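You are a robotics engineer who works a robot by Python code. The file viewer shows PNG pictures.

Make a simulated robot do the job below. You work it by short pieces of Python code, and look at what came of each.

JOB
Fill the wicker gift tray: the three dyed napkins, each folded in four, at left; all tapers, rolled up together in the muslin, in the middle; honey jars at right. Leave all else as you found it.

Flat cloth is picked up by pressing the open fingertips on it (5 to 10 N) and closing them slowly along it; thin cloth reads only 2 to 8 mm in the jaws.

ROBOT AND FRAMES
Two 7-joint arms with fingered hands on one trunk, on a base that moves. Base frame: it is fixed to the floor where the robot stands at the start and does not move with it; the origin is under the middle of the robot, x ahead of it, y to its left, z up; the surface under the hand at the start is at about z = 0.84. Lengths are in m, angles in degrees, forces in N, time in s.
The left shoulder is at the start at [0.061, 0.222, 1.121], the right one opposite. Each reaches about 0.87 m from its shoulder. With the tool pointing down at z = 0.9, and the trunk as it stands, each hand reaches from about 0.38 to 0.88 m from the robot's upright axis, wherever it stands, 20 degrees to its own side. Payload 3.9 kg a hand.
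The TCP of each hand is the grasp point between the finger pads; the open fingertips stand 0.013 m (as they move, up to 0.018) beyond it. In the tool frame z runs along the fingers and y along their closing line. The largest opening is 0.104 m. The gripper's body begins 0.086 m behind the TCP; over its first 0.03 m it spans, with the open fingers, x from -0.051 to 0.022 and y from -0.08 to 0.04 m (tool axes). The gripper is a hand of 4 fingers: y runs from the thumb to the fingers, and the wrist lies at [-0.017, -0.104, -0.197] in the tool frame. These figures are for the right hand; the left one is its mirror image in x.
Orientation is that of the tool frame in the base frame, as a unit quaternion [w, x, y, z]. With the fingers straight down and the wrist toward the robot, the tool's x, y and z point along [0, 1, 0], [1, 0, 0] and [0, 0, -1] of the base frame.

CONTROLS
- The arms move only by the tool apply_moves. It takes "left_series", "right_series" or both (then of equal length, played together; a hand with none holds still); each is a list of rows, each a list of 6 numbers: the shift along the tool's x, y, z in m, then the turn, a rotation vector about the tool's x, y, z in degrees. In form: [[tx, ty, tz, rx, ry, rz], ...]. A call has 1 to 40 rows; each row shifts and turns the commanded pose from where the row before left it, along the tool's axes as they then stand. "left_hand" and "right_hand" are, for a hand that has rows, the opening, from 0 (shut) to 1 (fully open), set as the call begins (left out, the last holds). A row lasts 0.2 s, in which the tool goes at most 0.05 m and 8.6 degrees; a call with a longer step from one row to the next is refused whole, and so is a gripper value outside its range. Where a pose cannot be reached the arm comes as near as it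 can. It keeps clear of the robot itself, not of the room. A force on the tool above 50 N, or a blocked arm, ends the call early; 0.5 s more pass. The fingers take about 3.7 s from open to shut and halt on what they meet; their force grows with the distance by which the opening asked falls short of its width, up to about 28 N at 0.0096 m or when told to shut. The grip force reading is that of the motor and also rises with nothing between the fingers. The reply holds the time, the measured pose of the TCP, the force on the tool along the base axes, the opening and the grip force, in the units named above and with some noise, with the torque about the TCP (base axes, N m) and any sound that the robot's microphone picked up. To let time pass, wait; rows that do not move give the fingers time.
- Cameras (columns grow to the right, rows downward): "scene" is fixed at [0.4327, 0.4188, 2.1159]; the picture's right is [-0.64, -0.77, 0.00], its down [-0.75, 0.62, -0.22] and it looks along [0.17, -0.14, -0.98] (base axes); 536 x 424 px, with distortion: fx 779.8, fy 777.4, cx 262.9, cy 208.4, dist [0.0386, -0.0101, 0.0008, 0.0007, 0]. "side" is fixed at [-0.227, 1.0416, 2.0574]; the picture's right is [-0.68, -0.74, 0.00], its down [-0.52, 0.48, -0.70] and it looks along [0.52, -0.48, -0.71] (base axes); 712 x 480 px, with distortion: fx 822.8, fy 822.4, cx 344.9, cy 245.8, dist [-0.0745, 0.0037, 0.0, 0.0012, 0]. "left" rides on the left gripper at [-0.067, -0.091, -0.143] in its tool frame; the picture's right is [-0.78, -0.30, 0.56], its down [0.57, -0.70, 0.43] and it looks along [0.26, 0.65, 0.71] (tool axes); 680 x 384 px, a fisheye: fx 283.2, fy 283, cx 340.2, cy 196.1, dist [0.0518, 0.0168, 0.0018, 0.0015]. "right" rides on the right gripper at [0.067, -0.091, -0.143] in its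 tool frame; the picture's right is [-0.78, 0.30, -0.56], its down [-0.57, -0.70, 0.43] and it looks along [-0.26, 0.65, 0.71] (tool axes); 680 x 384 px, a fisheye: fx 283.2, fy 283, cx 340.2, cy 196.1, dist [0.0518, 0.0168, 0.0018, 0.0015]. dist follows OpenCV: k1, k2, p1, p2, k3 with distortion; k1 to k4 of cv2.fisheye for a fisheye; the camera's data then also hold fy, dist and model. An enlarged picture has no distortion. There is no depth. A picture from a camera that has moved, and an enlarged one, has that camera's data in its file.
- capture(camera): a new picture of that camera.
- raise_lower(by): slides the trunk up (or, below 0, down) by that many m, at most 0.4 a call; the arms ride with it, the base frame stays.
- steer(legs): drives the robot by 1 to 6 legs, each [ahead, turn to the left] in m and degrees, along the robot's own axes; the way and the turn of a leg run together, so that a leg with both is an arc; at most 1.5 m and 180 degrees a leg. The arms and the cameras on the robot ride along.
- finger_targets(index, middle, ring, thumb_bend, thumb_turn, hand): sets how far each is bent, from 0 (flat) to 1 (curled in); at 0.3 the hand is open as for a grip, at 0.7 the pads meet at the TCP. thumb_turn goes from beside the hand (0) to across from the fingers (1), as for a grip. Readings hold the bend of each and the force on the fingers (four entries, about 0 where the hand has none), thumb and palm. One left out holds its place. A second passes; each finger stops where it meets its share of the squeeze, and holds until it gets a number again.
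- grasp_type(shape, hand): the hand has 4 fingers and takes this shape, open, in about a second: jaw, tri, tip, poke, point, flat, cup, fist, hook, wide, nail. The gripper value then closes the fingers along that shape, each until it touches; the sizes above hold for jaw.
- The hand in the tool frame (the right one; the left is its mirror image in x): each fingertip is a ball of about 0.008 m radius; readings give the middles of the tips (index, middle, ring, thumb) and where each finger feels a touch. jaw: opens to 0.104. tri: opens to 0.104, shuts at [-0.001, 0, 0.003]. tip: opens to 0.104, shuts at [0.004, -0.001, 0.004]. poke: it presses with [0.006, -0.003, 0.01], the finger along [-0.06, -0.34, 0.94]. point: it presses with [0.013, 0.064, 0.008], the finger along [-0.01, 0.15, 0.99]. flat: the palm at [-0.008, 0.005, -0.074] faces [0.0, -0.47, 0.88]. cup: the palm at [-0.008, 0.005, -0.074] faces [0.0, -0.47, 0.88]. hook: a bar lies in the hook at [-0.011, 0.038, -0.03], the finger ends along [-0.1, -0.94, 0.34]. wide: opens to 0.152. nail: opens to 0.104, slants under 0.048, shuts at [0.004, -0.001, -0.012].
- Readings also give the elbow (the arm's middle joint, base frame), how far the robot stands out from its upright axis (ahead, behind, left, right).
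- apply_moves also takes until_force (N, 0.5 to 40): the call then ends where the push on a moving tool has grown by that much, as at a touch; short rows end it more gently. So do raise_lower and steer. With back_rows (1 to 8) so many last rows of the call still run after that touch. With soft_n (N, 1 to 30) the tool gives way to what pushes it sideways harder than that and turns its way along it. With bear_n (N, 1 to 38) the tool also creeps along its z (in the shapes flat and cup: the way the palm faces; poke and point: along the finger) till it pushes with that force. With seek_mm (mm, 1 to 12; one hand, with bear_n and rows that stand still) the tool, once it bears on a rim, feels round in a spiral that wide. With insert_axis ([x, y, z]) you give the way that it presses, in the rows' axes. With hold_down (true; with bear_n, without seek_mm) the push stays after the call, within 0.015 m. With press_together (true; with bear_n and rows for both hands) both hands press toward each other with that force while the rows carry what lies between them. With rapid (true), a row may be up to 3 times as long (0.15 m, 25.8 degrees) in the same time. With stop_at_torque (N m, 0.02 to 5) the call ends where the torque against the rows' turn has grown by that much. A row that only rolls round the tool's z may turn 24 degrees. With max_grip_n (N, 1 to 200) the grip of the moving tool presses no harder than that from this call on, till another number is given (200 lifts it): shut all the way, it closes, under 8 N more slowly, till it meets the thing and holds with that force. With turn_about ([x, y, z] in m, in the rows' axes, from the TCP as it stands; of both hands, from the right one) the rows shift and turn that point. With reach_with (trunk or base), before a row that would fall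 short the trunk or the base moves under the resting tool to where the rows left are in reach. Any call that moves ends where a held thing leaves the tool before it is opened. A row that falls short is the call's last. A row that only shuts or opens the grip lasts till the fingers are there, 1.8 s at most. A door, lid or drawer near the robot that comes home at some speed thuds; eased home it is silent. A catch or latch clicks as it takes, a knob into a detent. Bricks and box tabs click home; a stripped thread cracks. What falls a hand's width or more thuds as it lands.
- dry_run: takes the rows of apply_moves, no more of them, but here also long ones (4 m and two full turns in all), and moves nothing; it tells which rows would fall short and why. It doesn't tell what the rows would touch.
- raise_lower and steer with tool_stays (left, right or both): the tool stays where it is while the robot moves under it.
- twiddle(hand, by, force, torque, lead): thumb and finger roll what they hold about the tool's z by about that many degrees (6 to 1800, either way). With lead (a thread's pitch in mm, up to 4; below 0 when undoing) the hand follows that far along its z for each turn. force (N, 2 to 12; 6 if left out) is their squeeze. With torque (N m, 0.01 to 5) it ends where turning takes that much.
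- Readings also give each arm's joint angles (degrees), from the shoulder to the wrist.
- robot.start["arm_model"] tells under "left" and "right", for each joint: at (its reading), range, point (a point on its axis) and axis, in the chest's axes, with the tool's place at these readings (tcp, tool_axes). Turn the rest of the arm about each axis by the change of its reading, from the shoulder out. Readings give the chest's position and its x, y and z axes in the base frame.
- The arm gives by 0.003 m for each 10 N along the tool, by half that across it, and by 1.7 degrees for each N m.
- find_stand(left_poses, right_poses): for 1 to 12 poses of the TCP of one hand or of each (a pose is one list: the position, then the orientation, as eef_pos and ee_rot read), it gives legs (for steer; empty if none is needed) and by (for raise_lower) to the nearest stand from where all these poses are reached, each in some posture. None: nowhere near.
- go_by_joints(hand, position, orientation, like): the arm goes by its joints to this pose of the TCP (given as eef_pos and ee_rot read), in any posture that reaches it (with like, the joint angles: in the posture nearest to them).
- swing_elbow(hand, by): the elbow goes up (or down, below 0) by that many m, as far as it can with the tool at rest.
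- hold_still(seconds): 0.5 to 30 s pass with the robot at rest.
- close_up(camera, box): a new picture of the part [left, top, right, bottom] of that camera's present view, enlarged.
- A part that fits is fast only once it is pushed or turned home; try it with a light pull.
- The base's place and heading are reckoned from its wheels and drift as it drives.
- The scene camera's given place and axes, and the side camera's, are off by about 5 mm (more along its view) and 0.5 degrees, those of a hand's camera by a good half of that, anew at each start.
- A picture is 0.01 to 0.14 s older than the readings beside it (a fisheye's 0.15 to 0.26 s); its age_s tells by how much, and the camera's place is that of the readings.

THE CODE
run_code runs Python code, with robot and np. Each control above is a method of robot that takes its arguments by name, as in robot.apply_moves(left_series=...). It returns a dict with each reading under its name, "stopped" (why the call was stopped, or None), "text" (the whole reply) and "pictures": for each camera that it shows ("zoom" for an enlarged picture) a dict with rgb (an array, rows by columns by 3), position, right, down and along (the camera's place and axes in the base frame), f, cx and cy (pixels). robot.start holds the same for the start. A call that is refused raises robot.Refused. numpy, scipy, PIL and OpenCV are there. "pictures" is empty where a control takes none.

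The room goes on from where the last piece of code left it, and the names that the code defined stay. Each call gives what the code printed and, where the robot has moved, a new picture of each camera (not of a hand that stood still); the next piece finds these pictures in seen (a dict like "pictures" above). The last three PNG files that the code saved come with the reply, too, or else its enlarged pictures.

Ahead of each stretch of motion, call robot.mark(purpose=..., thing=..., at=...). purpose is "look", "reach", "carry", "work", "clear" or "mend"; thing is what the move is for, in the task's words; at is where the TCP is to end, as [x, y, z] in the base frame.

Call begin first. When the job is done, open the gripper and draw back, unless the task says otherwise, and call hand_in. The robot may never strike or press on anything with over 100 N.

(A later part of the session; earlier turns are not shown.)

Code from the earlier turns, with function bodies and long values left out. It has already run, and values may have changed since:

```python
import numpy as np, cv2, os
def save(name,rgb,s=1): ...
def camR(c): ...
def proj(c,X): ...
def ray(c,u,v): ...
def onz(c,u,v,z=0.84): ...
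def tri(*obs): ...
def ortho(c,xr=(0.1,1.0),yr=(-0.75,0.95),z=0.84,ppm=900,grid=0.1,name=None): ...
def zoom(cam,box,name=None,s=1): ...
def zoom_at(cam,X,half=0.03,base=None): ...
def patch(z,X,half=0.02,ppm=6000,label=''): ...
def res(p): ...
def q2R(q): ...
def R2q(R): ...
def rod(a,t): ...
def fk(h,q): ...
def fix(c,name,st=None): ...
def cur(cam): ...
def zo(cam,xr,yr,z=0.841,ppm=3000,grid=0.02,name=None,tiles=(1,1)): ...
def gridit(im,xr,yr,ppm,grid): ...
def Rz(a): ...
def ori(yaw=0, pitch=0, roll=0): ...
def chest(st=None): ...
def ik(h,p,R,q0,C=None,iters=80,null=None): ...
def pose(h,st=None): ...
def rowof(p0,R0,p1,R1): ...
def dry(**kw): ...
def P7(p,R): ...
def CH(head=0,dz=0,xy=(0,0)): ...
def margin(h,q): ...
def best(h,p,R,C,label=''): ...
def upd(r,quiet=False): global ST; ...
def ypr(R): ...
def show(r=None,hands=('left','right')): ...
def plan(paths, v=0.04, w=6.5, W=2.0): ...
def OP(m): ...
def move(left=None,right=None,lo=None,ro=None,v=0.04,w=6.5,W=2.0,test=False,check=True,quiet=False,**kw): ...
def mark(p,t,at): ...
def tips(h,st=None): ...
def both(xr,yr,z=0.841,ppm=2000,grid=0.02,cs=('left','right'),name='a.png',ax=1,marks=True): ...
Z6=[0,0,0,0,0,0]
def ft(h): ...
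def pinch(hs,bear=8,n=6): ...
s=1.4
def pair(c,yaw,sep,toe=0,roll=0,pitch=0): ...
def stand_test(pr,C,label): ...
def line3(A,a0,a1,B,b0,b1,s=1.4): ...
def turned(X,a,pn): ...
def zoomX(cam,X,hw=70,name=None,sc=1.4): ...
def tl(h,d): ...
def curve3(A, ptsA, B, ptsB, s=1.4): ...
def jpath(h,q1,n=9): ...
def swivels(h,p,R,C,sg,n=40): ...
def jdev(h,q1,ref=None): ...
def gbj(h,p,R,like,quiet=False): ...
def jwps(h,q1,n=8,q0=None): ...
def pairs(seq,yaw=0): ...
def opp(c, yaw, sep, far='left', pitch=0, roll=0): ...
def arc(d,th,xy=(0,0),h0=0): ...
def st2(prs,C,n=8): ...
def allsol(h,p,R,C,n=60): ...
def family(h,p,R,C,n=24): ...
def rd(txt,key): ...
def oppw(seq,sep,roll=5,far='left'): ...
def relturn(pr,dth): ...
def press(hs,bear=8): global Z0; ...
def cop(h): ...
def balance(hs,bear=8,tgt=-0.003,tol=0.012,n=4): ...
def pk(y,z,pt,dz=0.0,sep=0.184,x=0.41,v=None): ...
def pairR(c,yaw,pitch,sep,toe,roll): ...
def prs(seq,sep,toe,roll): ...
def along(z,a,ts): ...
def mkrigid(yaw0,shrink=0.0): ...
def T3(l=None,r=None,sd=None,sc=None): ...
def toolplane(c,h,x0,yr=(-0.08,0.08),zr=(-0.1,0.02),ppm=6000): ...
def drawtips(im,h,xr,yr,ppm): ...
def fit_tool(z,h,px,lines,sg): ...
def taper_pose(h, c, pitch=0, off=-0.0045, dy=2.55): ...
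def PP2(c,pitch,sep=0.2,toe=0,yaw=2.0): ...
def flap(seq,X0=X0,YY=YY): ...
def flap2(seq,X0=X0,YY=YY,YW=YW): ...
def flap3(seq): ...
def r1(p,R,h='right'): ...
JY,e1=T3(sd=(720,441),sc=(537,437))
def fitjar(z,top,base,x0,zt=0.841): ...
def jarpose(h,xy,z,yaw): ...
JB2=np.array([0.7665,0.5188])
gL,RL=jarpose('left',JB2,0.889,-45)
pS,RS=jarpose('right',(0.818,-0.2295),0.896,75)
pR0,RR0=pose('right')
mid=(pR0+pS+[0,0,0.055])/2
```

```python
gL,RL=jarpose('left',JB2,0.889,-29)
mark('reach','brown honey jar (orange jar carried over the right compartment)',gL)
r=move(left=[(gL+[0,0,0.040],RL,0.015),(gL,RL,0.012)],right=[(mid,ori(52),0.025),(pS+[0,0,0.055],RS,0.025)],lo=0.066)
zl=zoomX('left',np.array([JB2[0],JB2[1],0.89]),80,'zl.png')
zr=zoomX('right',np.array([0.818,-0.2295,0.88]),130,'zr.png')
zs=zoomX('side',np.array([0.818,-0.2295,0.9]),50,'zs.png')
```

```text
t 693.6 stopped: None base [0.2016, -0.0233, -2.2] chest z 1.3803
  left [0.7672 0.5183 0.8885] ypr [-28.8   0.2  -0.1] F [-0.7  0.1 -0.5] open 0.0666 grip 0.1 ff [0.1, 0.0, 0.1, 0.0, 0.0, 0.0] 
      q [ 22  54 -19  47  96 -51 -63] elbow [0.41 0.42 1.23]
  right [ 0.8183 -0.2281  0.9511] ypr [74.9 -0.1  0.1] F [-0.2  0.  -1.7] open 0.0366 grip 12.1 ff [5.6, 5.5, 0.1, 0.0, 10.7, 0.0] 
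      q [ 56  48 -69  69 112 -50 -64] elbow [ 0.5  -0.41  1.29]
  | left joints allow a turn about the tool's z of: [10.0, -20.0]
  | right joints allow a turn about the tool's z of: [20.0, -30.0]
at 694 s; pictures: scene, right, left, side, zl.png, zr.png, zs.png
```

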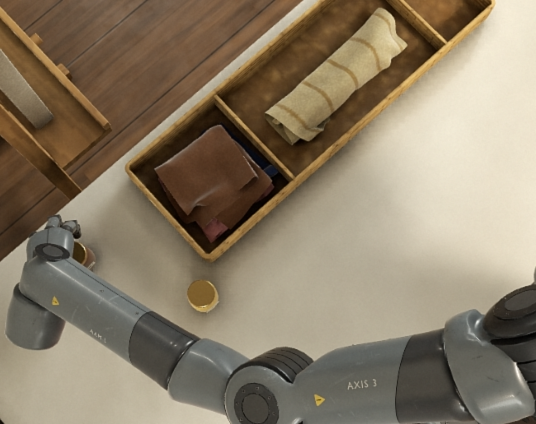

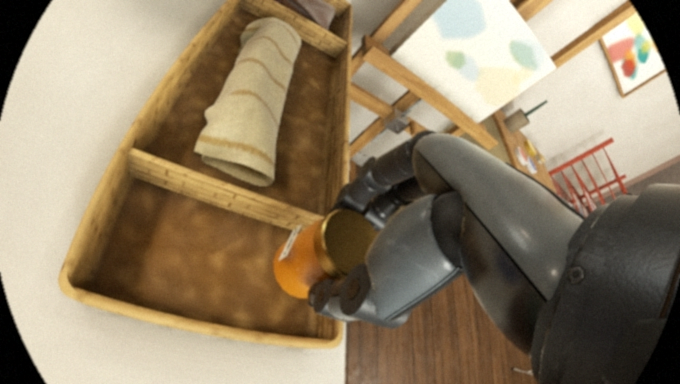

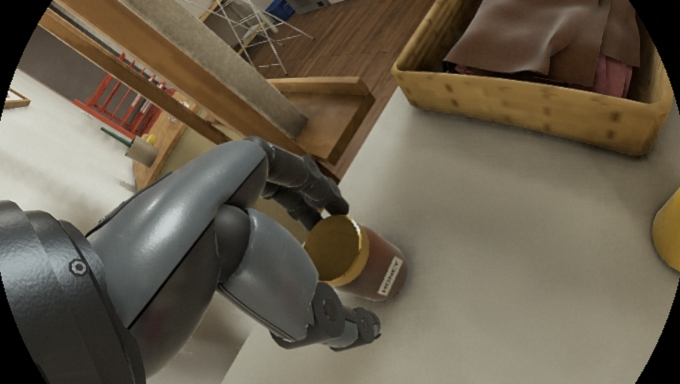

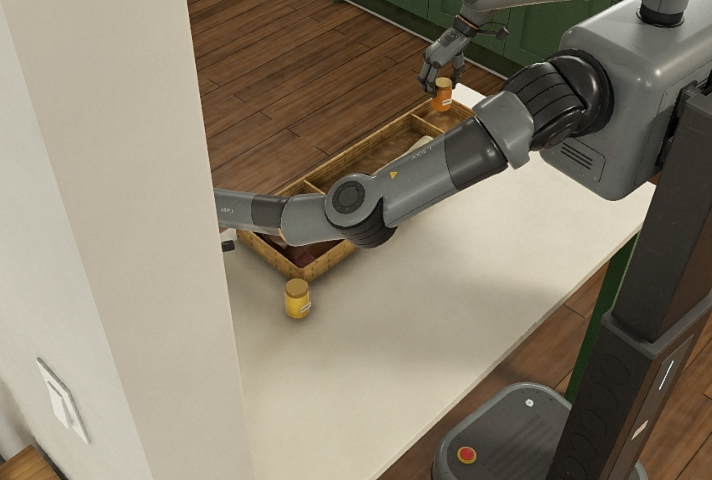

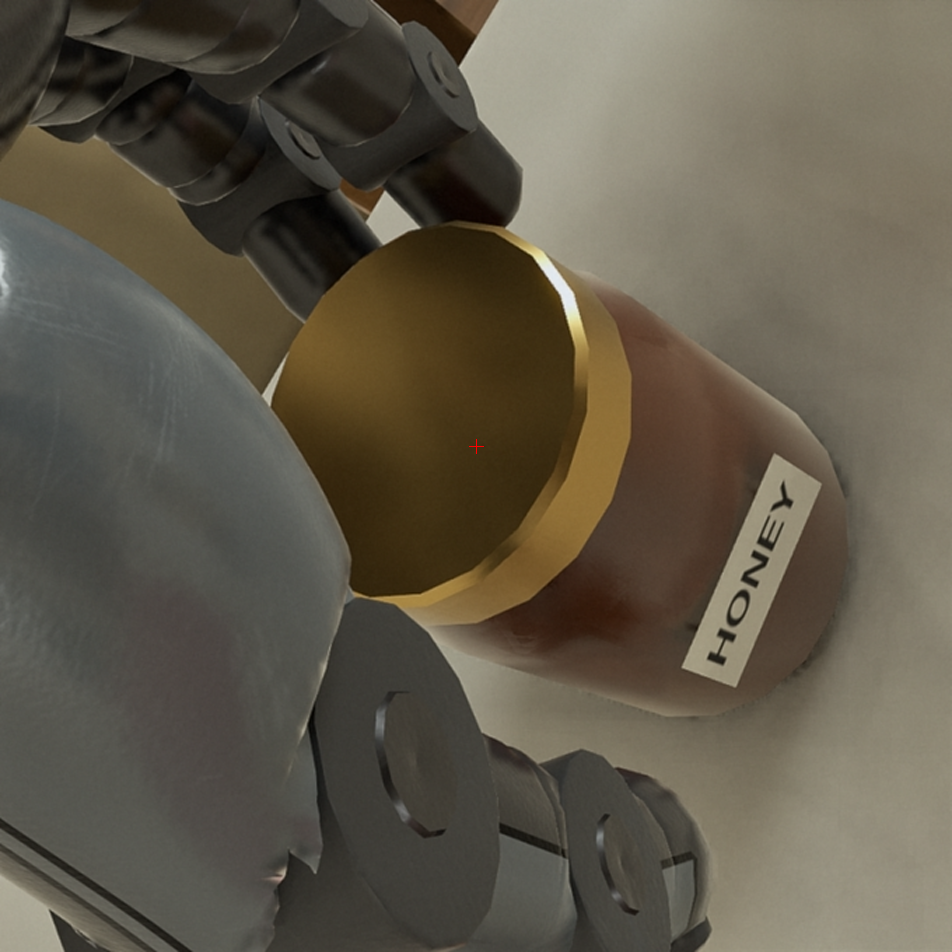

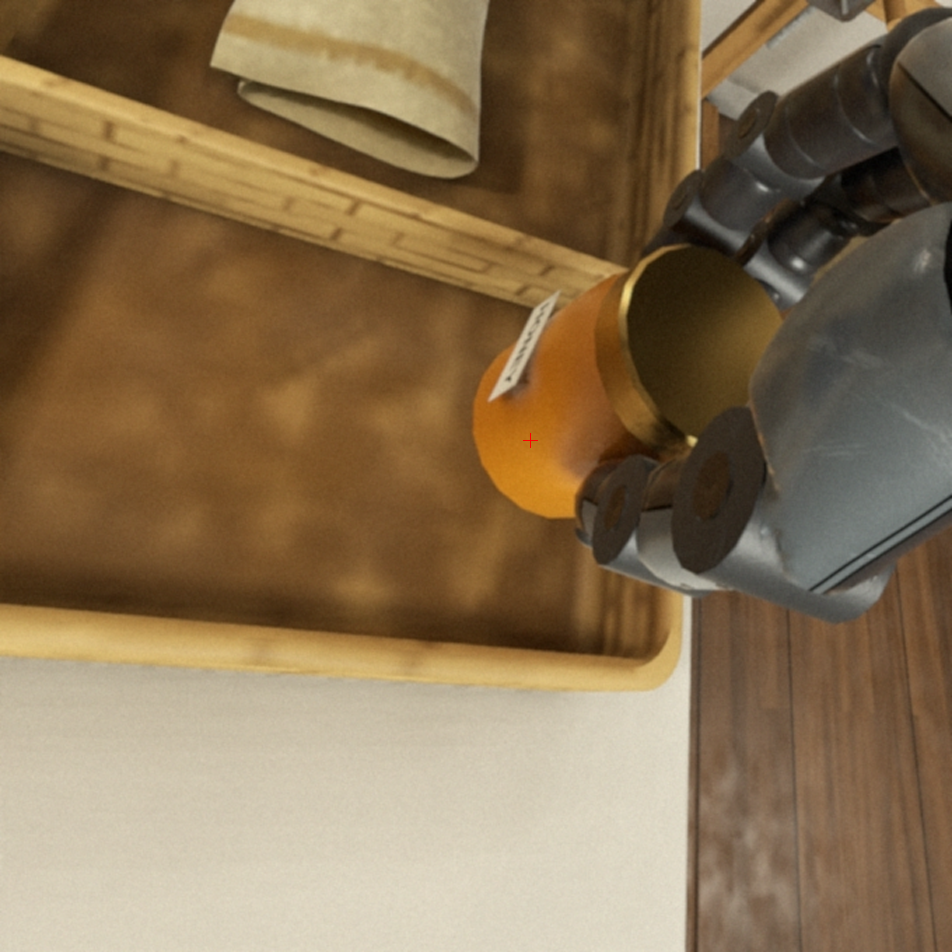

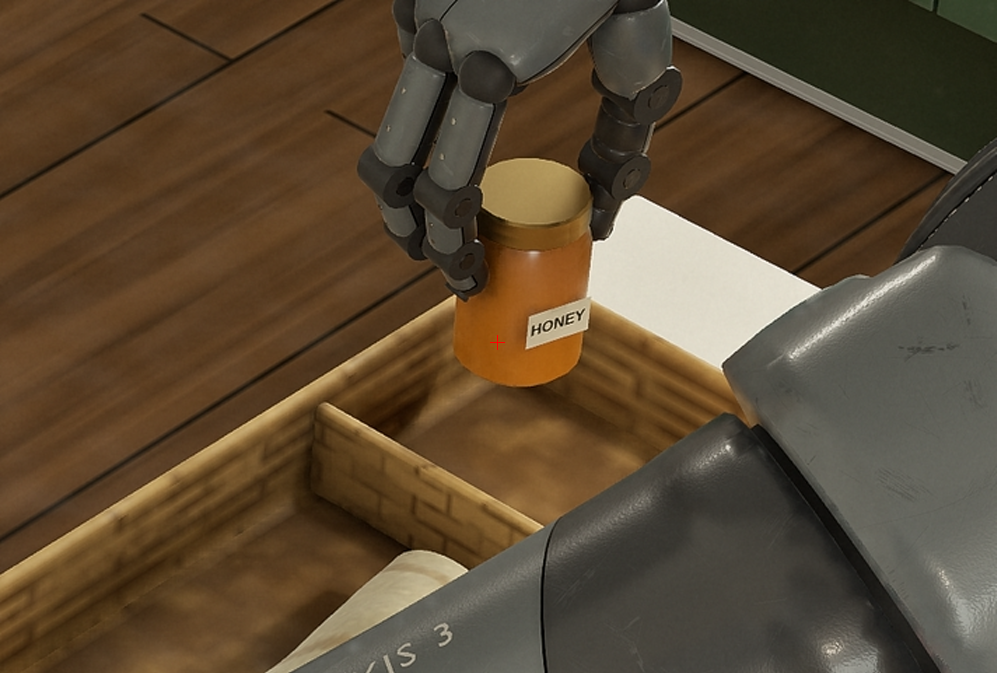

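```python
top=[(460,222),(505,228),(545,252),(575,295),(589,350),(587,410),(570,475),(535,535),(485,583),(425,606),(360,597),(275,400),(290,348),(325,293),(372,252),(420,228)]
base=[(835,470),(848,540),(838,610),(808,665),(765,698),(715,714)]
print(fitjar(zl,top,base,JB2))
for nm,uv,z in [('rim right inner',(300,618),0.889),('rim right inner',(600,655),0.889),('far inner corner',(655,650),0.889),('far inner',(680,100),0.889),('divider top',(300,178),0.889),('divider top',(590,272),0.889),('divider base',(300,232),0.846),('divider base',(510,300),0.846),('far floor edge',(575,600),0.846),('far floor edge',(608,200),0.846)]:
    print(nm,np.round(onz(zr,uv[0]/s,uv[1]/s,z),4))
```

```text
(array([0.7621, 0.5169, 0.0669, 0.0206, 0.0213]), np.float64(0.63))
rim right inner [ 0.7704 -0.2815  0.889 ]
rim right inner [ 0.843  -0.2794  0.889 ]
far inner corner [ 0.8591 -0.2763  0.889 ]
far inner [ 0.8492 -0.0928  0.889 ]
divider top [ 0.7377 -0.1825  0.889 ]
divider top [ 0.8237 -0.1773  0.889 ]
divider base [ 0.7452 -0.1754  0.846 ]
divider base [ 0.8154 -0.1734  0.846 ]
far floor edge [ 0.856  -0.2616  0.846 ]
far floor edge [ 0.8463 -0.1176  0.846 ]
at 694 s; pictures: none, as the robot has not moved
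```

```python
mark('reach','brown honey jar',gL)
r=upd(robot.apply_moves(left_series=[Z6]*3,left_hand=0.0,max_grip_n=12),True); show(r,('left',))
mark('carry','orange honey jar into the right compartment',pS)
r=move(right=[(pS+[0,0,0.012],RS,0.015)],quiet=True)
r=move(right=[(pS+[0,0,-0.006],RS,0.003)],until_force=1.5)
zr=zoomX('right',np.array([0.818,-0.2295,0.88]),110,'zr.png')
zs=zoomX('side',np.array([0.818,-0.2295,0.9]),50,'zs.png')
zl=zoomX('left',np.array([JB2[0],JB2[1],0.89]),80,'zl.png')
```

```text
t 696.1 stopped: None base [0.2017, -0.0233, -2.2] chest z 1.3803
  left [0.7671 0.5184 0.889 ] ypr [-28.8   0.3  -0.2] F [-0.9  0.5 -0.4] open 0.0399 grip 11.3 ff [4.0, 5.5, 0.0, 0.0, 10.1, 0.0] 
      q [ 22  54 -19  47  96 -51 -63] elbow [0.41 0.42 1.23]
  | left joints allow a turn about the tool's z of: [10.0, -20.0]
t 699.5 stopped: stopped in row 7 (right hand): the force on the tool changed by as much as was asked; the commanded pose now lies on the row's line, as far along as the tool got base [0.2017, -0.0233, -2.2] chest z 1.3809
  right [ 0.8185 -0.228   0.8987] ypr [74.8  0.5 -0.1] F [ 0.1  0.4 -1.1] open 0.0369 grip 11.6 ff [5.4, 6.3, 0.1, 0.1, 11.2, 0.1] 
      q [ 54  41 -69  57 113 -49 -71] elbow [ 0.5  -0.38  1.27]
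  | right joints allow a turn about the tool's z of: [20.0, -20.0]
  | stopped in row 7 (right hand): the force on the tool changed by as much as was asked; the commanded pose now lies on the row's line, as far along as the tool got
at 699 s; pictures: scene, right, left, side, zr.png, zs.png, zl.png
```

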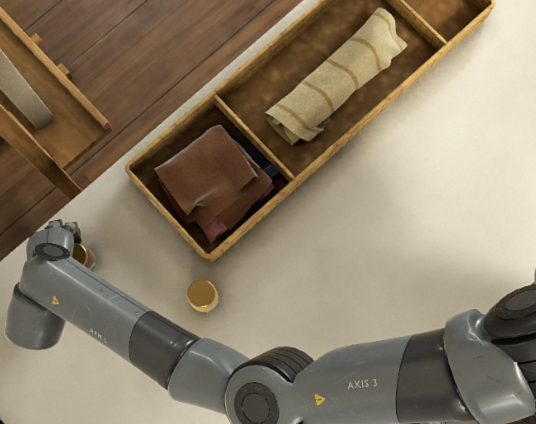

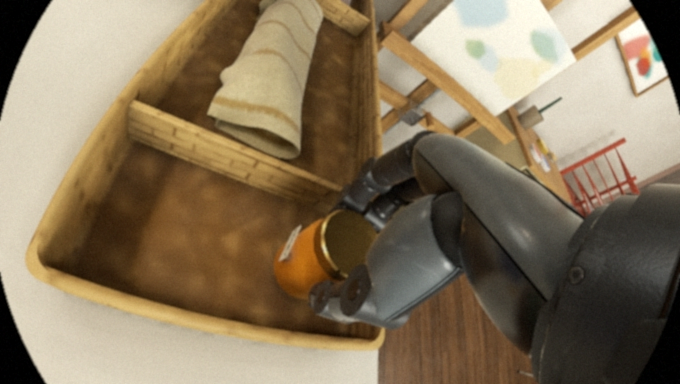

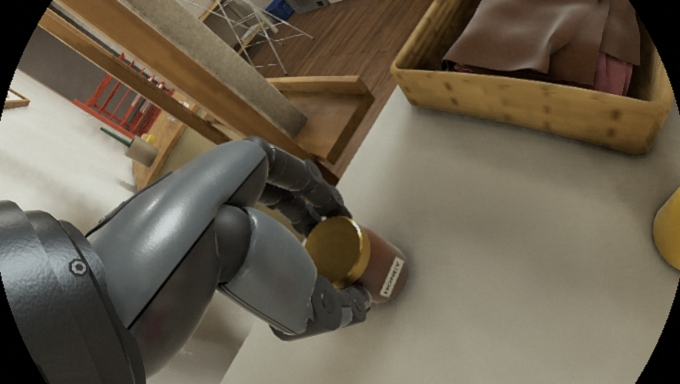

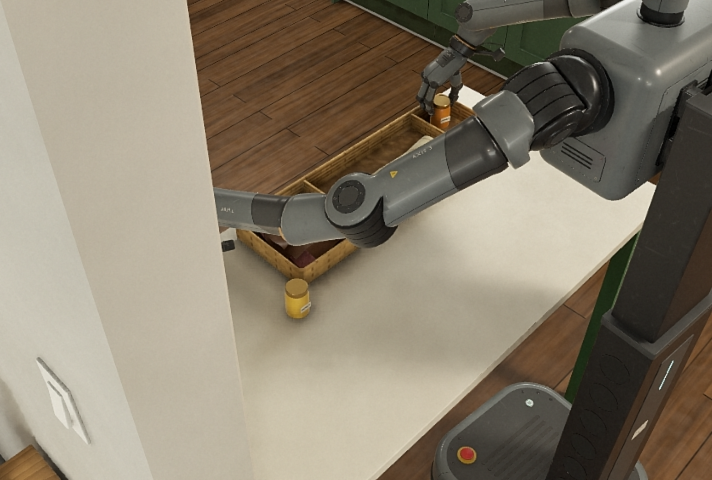

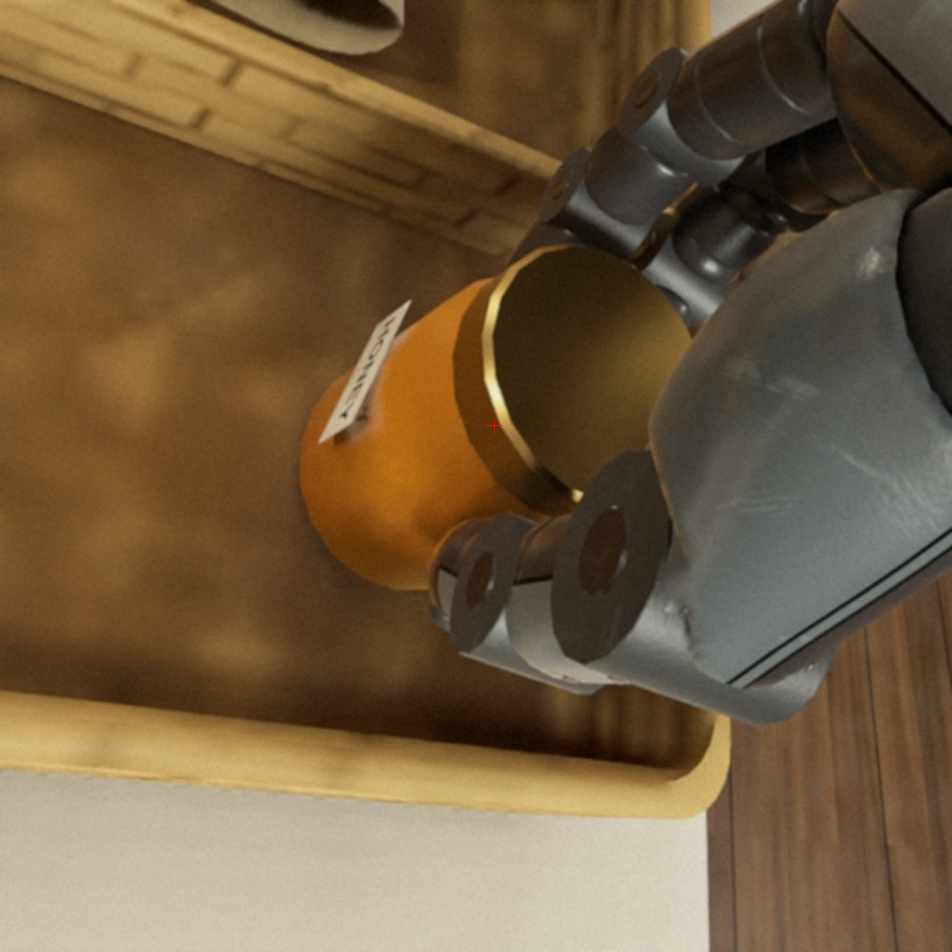

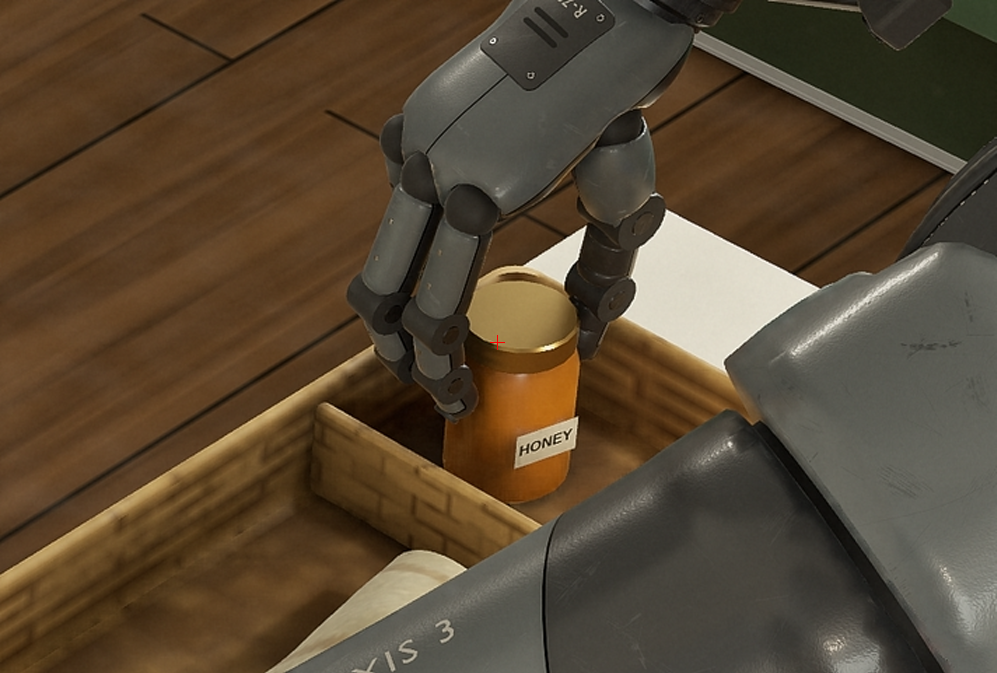

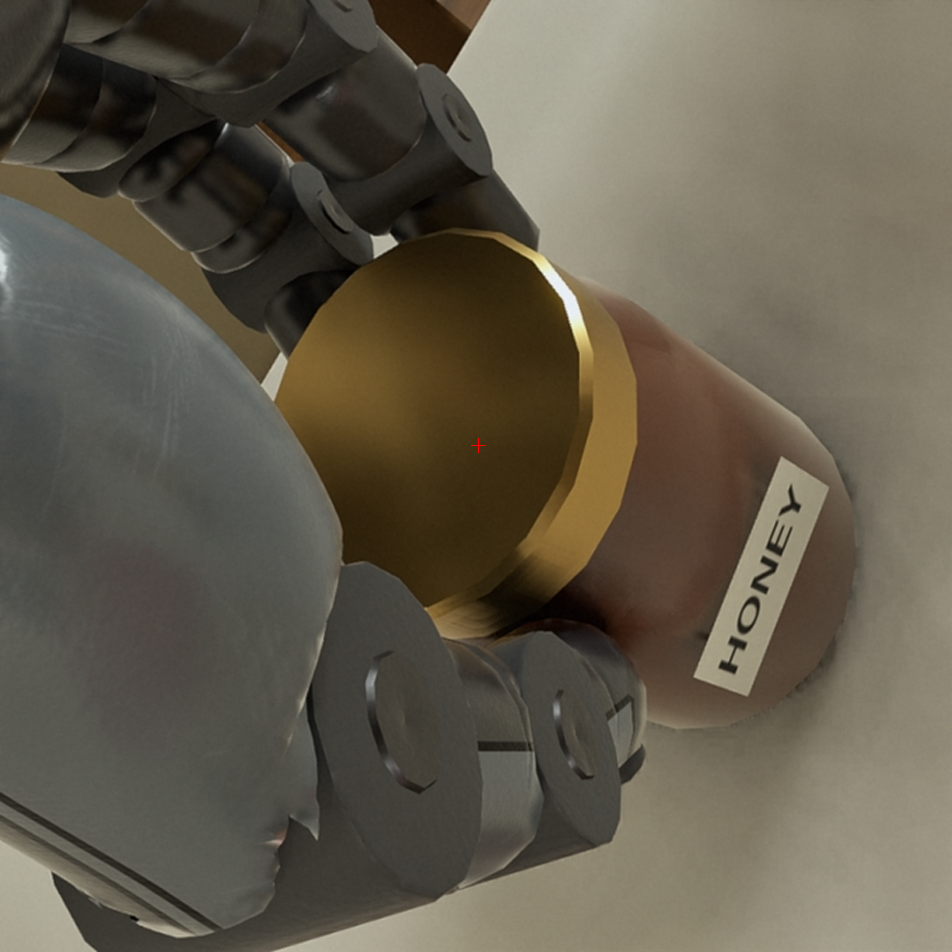

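```python
pr,Rr=pose('right'); pl,Rl=pose('left')
mark('clear','orange honey jar',pr+[0,0,0.07])
r=upd(robot.apply_moves(right_series=[[0,0,0.0008,0,0,0],Z6,Z6,Z6],right_hand=OP(0.054)),True); show(r,('right',))
assert r['right_opening']>0.05
mark('carry','brown honey jar (right hand draws back)',pl+[-0.01,-0.02,0.09])
r=move(left=[(pl+[0,0,0.035],Rl,0.015),(pl+[-0.01,-0.02,0.09],Rl,0.03)],right=[(pr+[0,0,0.035],Rr,0.015),(pr+[-0.01,-0.01,0.08],Rr,0.03)])
zr=zoomX('right',np.array([0.818,-0.2295,0.88]),80,'zr.png')
zl=zoomX('left',pose('left')[0]+[0,0,-0.01],90,'zl.png')
```

```text
t 701.2 stopped: None base [0.2017, -0.0233, -2.2] chest z 1.3809
  right [ 0.8185 -0.2281  0.8972] ypr [74.8  0.5 -0.1] F [ 0.1  0.4 -0.1] open 0.0543 grip 0.1 ff [0.0, 0.1, 0.0, 0.0, 0.1, 0.0] 
      q [ 54  40 -69  57 113 -49 -71] elbow [ 0.5  -0.38  1.27]
  | right joints allow a turn about the tool's z of: [20.0, -20.0]
t 703.1 stopped: None base [0.2017, -0.0233, -2.2] chest z 1.3813
  left [0.7577 0.4986 0.9788] ypr [-28.7   0.2  -0.1] F [-0.3  0.4 -2.1] open 0.039 grip 11.7 ff [4.0, 5.3, 0.1, 0.1, 8.7, 0.1] 
      q [  9  68 -15  75  95 -50 -43] elbow [0.35 0.46 1.27]
  right [ 0.8077 -0.2385  0.9795] ypr [74.9  0.6 -0.1] F [ 0.   0.4 -0.3] open 0.0543 grip 0.1 ff [0.0, 0.1, 0.1, 0.0, 0.0, 0.0] 
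      q [ 57  55 -70  77 112 -50 -60] elbow [ 0.49 -0.44  1.31]
  | left joints allow a turn about the tool's z of: [40.0, -180.0]
  | right joints allow a turn about the tool's z of: [20.0, -50.0]
at 703 s; pictures: scene, right, left, side, zr.png, zl.png
```

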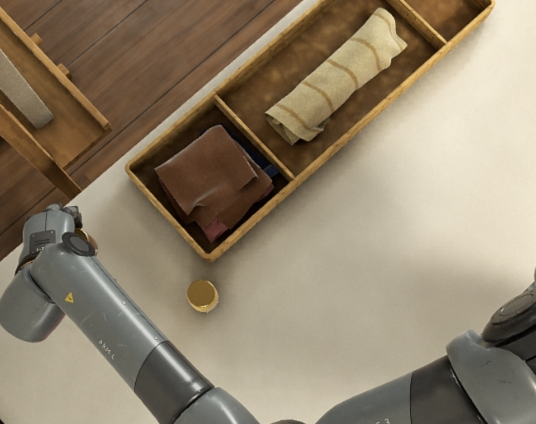

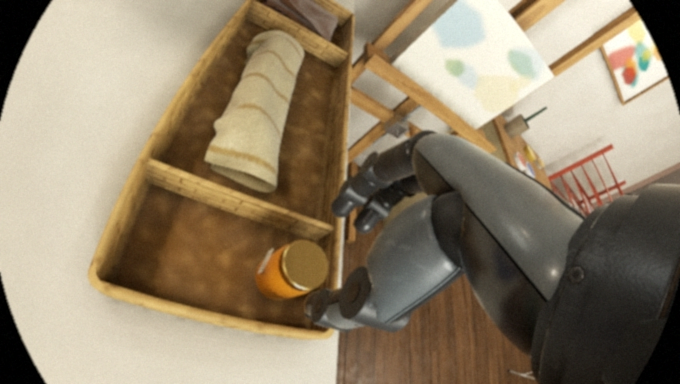

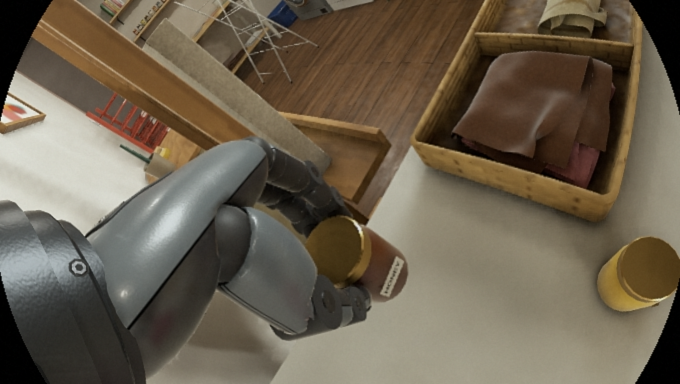

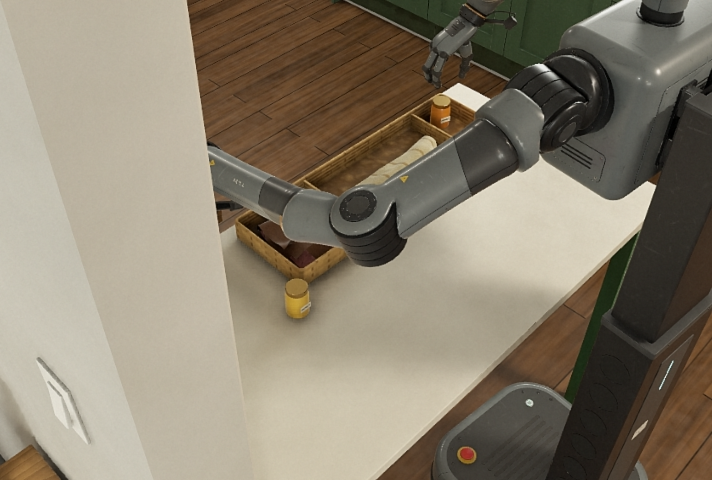

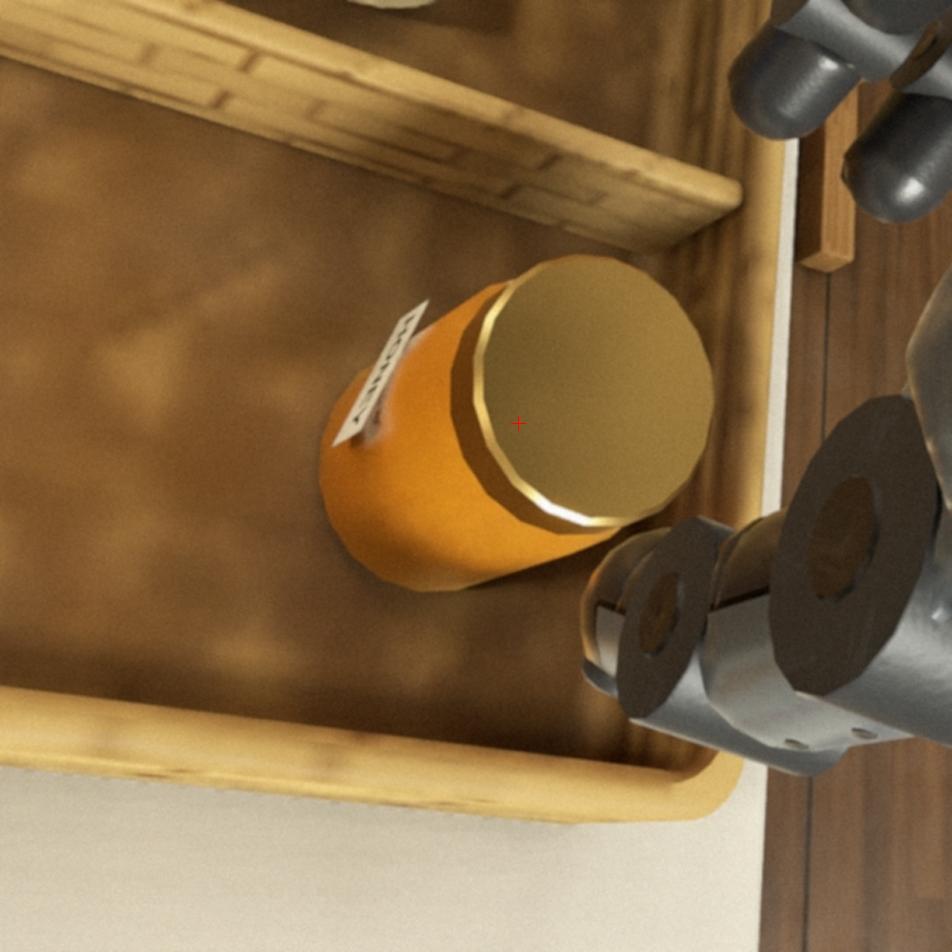

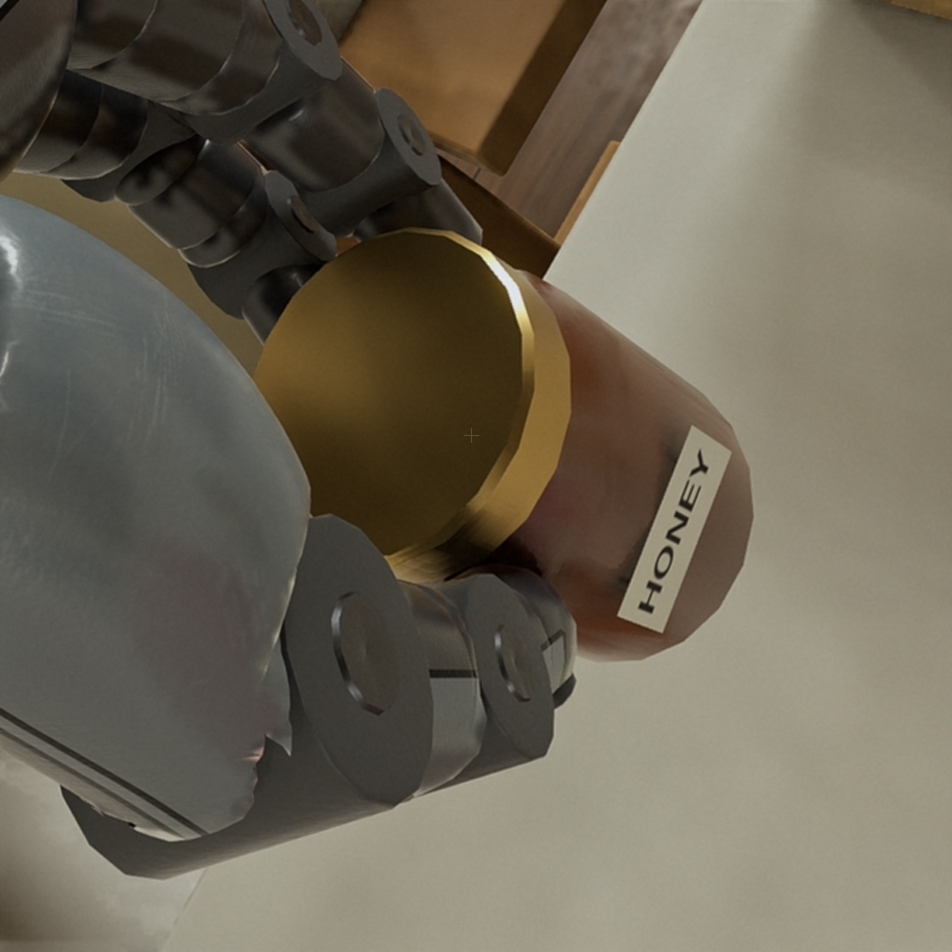

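```python
pl,Rl=pose('left'); pr,Rr=pose('right')
pM,RM=jarpose('left',(0.757,-0.231),0.896,-68)
PK=np.array([0.68,-0.46,1.01]); RK=ori(50)
Lp=[(np.array([0.735,0.15,0.985]),ori(-48),0.045),(pM+[0,0.05,0.082],ori(-66),0.045),(pM+[0,0,0.072],RM,0.025)]
Rp=[(np.array([0.74,-0.36,1.0]),ori(62),0.04),(PK+[0.005,0.01,0],RK,0.04),(PK,RK,0.04)]
print(move(left=Lp,right=Rp,test=True))
print(move(left=Lp+[(pM+[0,0,-0.005],RM,0.025)],test=True))
```

```text
20 rows; every row is in reach
True
23 rows; every row is in reach
True
at 703 s; pictures: scene, side
```

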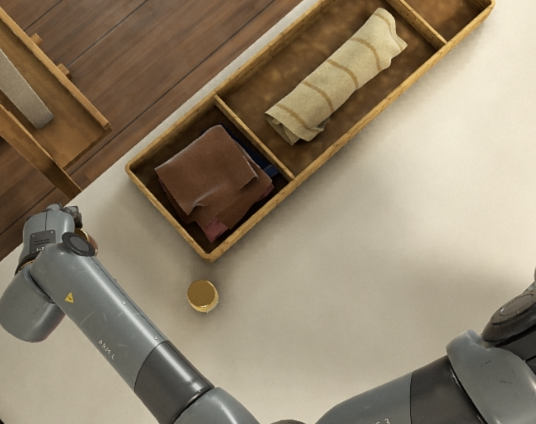

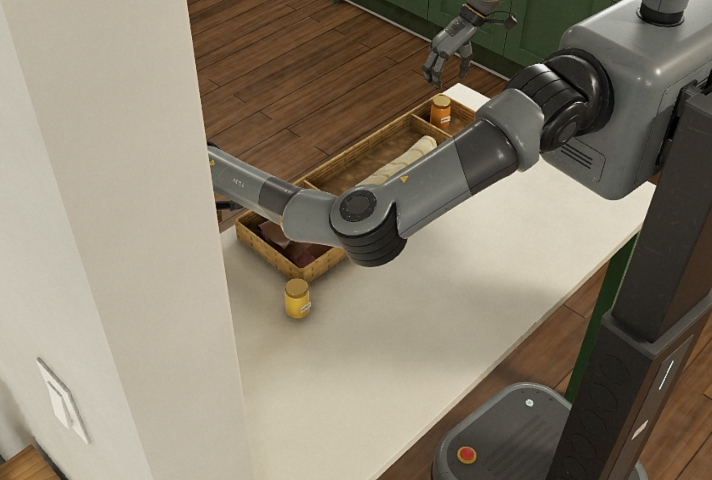

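```python
zy=zoomX('left',np.array([JY[0],JY[1],0.875]),55,'zy.png')
mark('carry','brown honey jar into the right compartment',pM)
r=move(left=Lp,right=Rp)
zl=zoomX('left',np.array([0.775,-0.231,0.89]),120,'zl.png')
zr=zoomX('right',np.array([0.757,-0.231,0.90]),90,'zr.png')
```

```text
t 707.6 stopped: None base [0.2016, -0.0233, -2.2] chest z 1.3814
  left [ 0.7556 -0.2331  0.9692] ypr [-68.   -0.2  -0.2] F [-0.3  0.  -2. ] open 0.0387 grip 12.2 ff [3.9, 5.5, 0.1, 0.0, 8.8, 0.1] 
      q [ 50   3 -59  65  47 -50  -4] elbow [0.51 0.14 1.2 ]
  right [ 0.681  -0.4611  1.0086] ypr [50.1 -0.1 -0.1] F [0.  0.5 0. ] open 0.0543 grip 0.0 ff [0.0, 0.0, 0.0, 0.0, 0.1, 0.0] 
      q [ 37  93 -64  97 132 -38 -65] elbow [ 0.33 -0.53  1.4 ]
  | left joints allow a turn about the tool's z of: [30.0, -60.0]
  | right joints allow a turn about the tool's z of: [20.0, -140.0]
at 708 s; pictures: scene, right, left, side, zy.png, zl.png, zr.png
```

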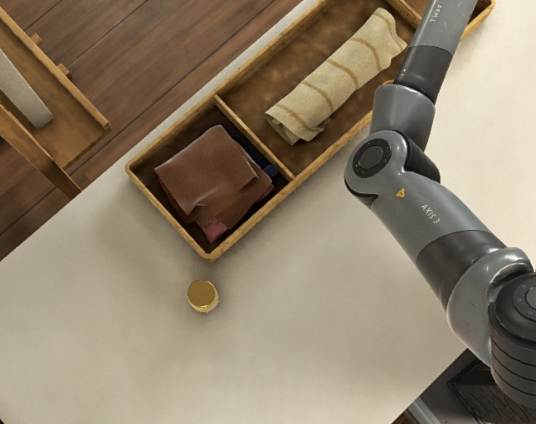

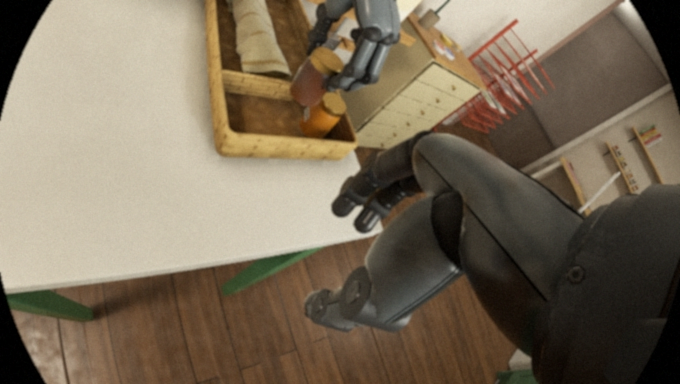

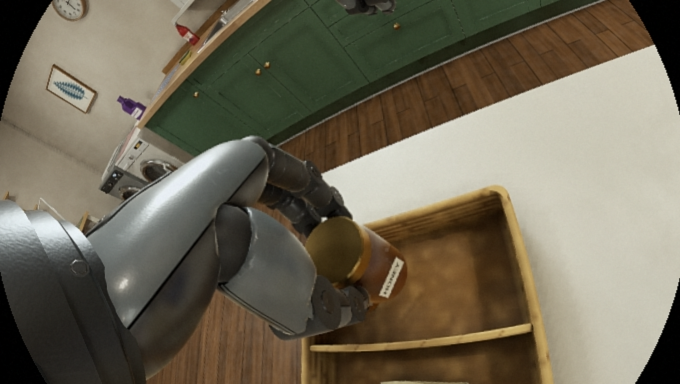

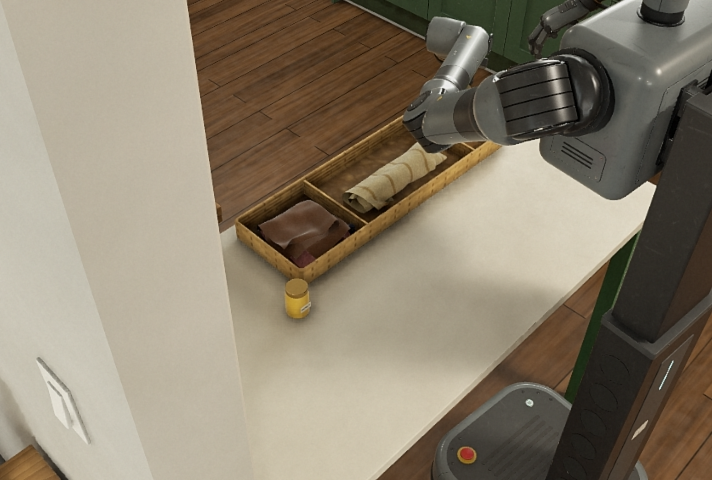

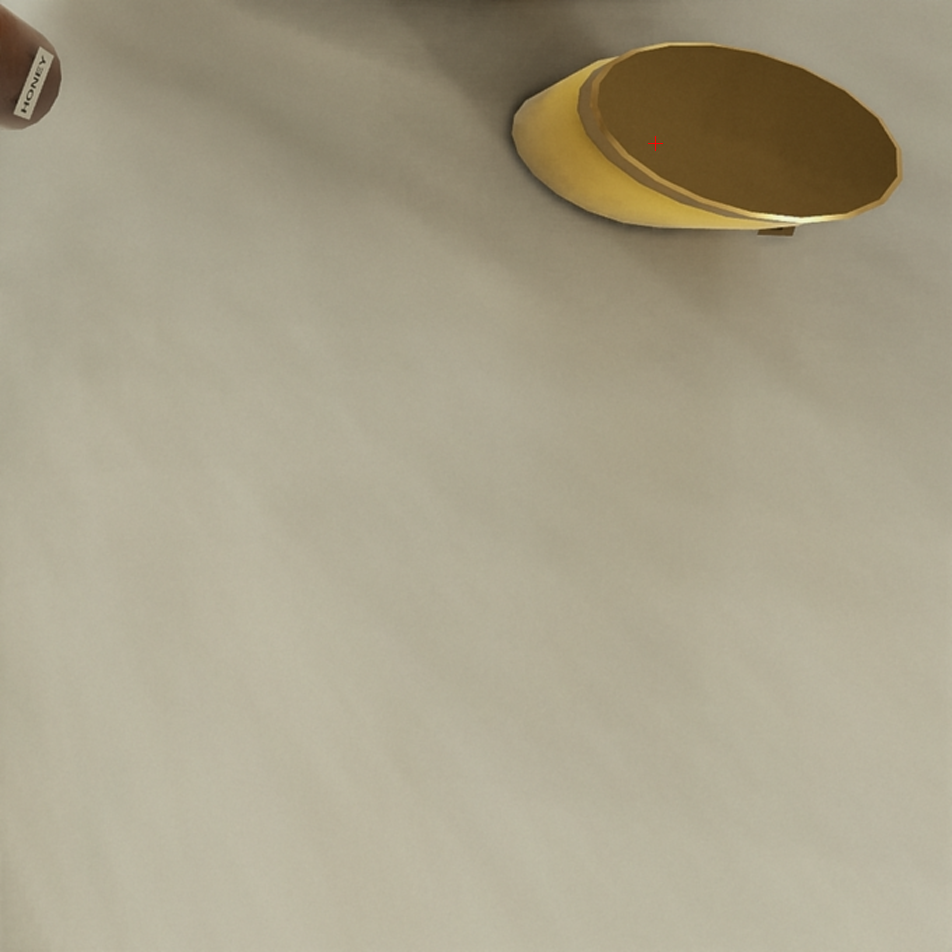

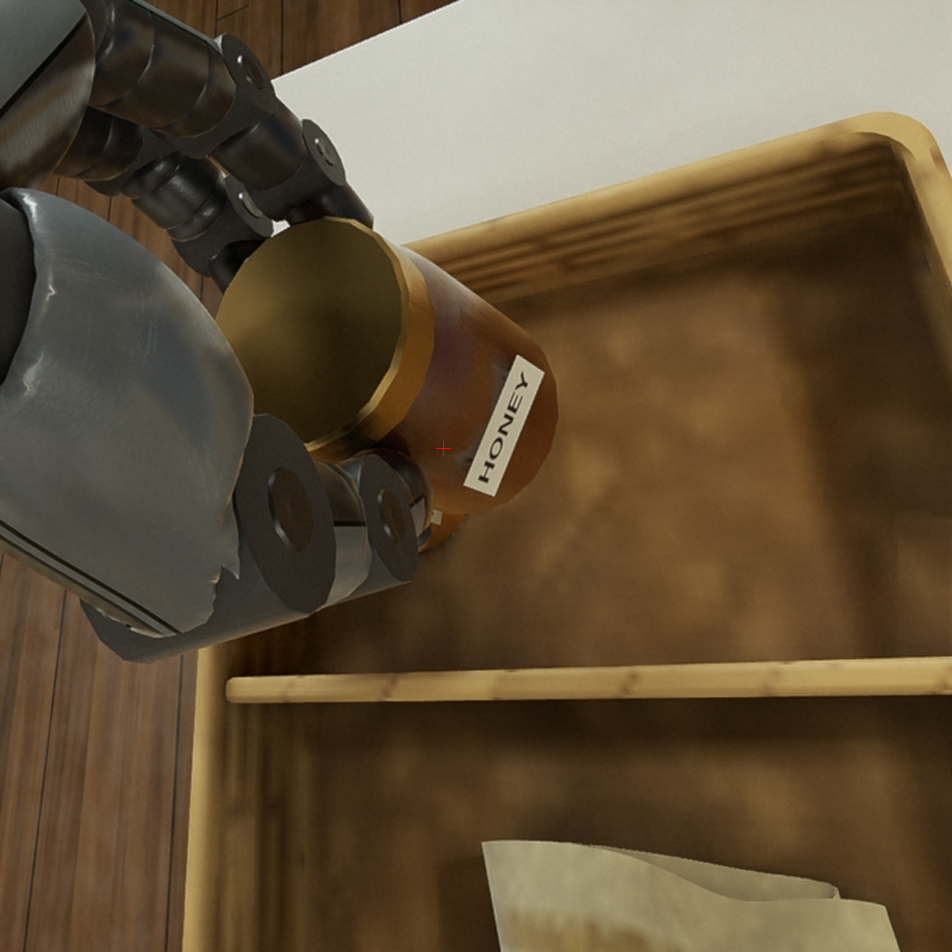

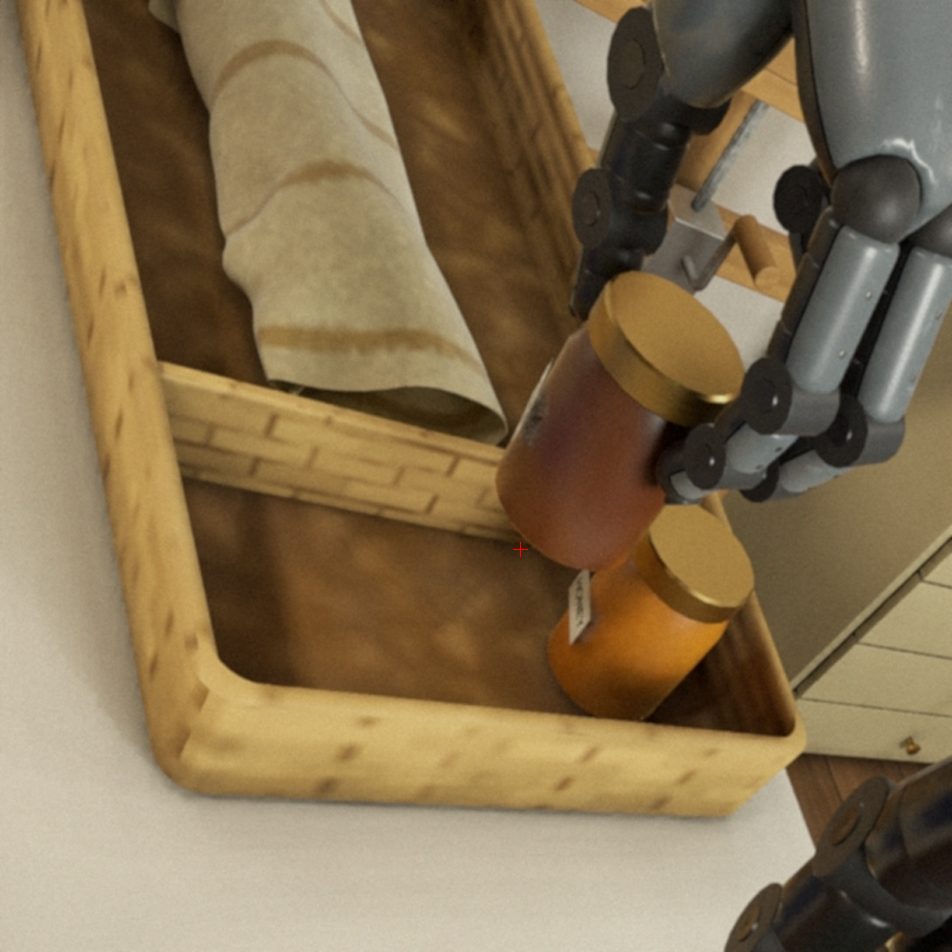

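```python
for nm,uv,z in [('rim right inner',(450,252),0.889),('rim right inner',(800,152),0.889),('near-right inner corner',(890,140),0.889),('near inner',(945,235),0.889),('divider top R',(240,678),0.889),('divider top R',(600,668),0.889),('divider top R',(940,657),0.889),('far inner',(226,690),0.889),('floor edge right',(520,298),0.846),('floor edge right',(800,225),0.846),('orange base edge',(445,535),0.848),('orange base edge',(462,517),0.848)]:
    print(nm,np.round(onz(zl,uv[0]/s,uv[1]/s,z),4))
print('brown lid in right cam', np.round(onz(zr,675/s,337/s,0.969+0.018),4),'orange lid',np.round(onz(zr,702/s,556/s,0.914),4))
print(tips('left'))
top=[(690,43),(745,48),(805,68),(860,100),(895,138),(902,172),(888,200),(850,217),(795,221),(735,213),(675,193),(625,158),(600,118),(598,82),(620,57),(650,47)]
base=[(527,100),(512,125),(520,158),(555,192),(600,217),(640,227)]
print(fitjar(zy,top,base,JY[:2]))
```

```text
rim right inner [ 0.7708 -0.2866  0.889 ]
rim right inner [ 0.6752 -0.2908  0.889 ]
near-right inner corner [ 0.6564 -0.2882  0.889 ]
near inner [ 0.6523 -0.2629  0.889 ]
divider top R [ 0.8394 -0.1779  0.889 ]
divider top R [ 0.7397 -0.1808  0.889 ]
divider top R [ 0.6752 -0.183   0.889 ]
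far inner [ 0.8439 -0.1751  0.889 ]
floor edge right [ 0.7678 -0.2862  0.846 ]
floor edge right [ 0.6828 -0.2909  0.846 ]
orange base edge [ 0.7973 -0.2163  0.848 ]
orange base edge [ 0.7914 -0.2209  0.848 ]
brown lid in right cam [ 0.7577 -0.2348  0.987 ] orange lid [ 0.8183 -0.2298  0.914 ]
[[ 0.7577 -0.2656  0.9654]
 [ 0.7759 -0.2546  0.9652]
 [ 0.782  -0.2177  1.0338]
 [ 0.7469 -0.2098  0.9667]]
(array([0.5894, 0.4038, 0.0659, 0.0212, 0.0229]), np.float64(0.77))
at 708 s; pictures: none, as the robot has not moved
```

```python
pM,RM=jarpose('left',(0.754,-0.2335),0.8955,-72)
mark('carry','brown honey jar into the right compartment',pM)
r=move(left=[(pM+[0,0,0.05],RM,0.015),(pM+[0,0,0.011],RM,0.015)],quiet=True); show(r,('left',))
r=move(left=[(pM+[0,0,-0.006],RM,0.003)],until_force=1.8)
zl=zoomX('left',np.array([0.765,-0.231,0.88]),120,'zl.png')
zr=zoomX('right',np.array([0.757,-0.231,0.89]),70,'zr.png')
```

```text
t 709.3 stopped: None base [0.2017, -0.0233, -2.2] chest z 1.3809
  left [ 0.7549 -0.2343  0.9062] ypr [-72.2   0.2  -0.1] F [-0.2  0.2 -1.8] open 0.0387 grip 11.7 ff [3.9, 5.2, 0.1, 0.0, 8.7, 0.0] 
      q [ 53  -2 -66  50  59 -41 -16] elbow [0.51 0.12 1.21]
  | left joints allow a turn about the tool's z of: [10.0, -50.0]
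t 710.8 stopped: stopped in row 5 (left hand): the force on the tool changed by as much as was asked; the commanded pose now lies on the row's line, as far along as the tool got base [0.2017, -0.0233, -2.2] chest z 1.38
  left [ 0.7543 -0.2346  0.9016] ypr [-72.2   0.3  -0.2] F [-0.4  0.2 -1.4] open 0.0387 grip 12.3 ff [4.1, 5.3, 0.1, 0.1, 8.8, 0.0] 
      q [ 55  -2 -69  49  62 -38 -15] elbow [0.52 0.11 1.22]
  | left joints allow a turn about the tool's z of: [10.0, -60.0]
  | stopped in row 5 (left hand): the force on the tool changed by as much as was asked; the commanded pose now lies on the row's line, as far along as the tool got
at 711 s; pictures: scene, left, side, zl.png, zr.png
```

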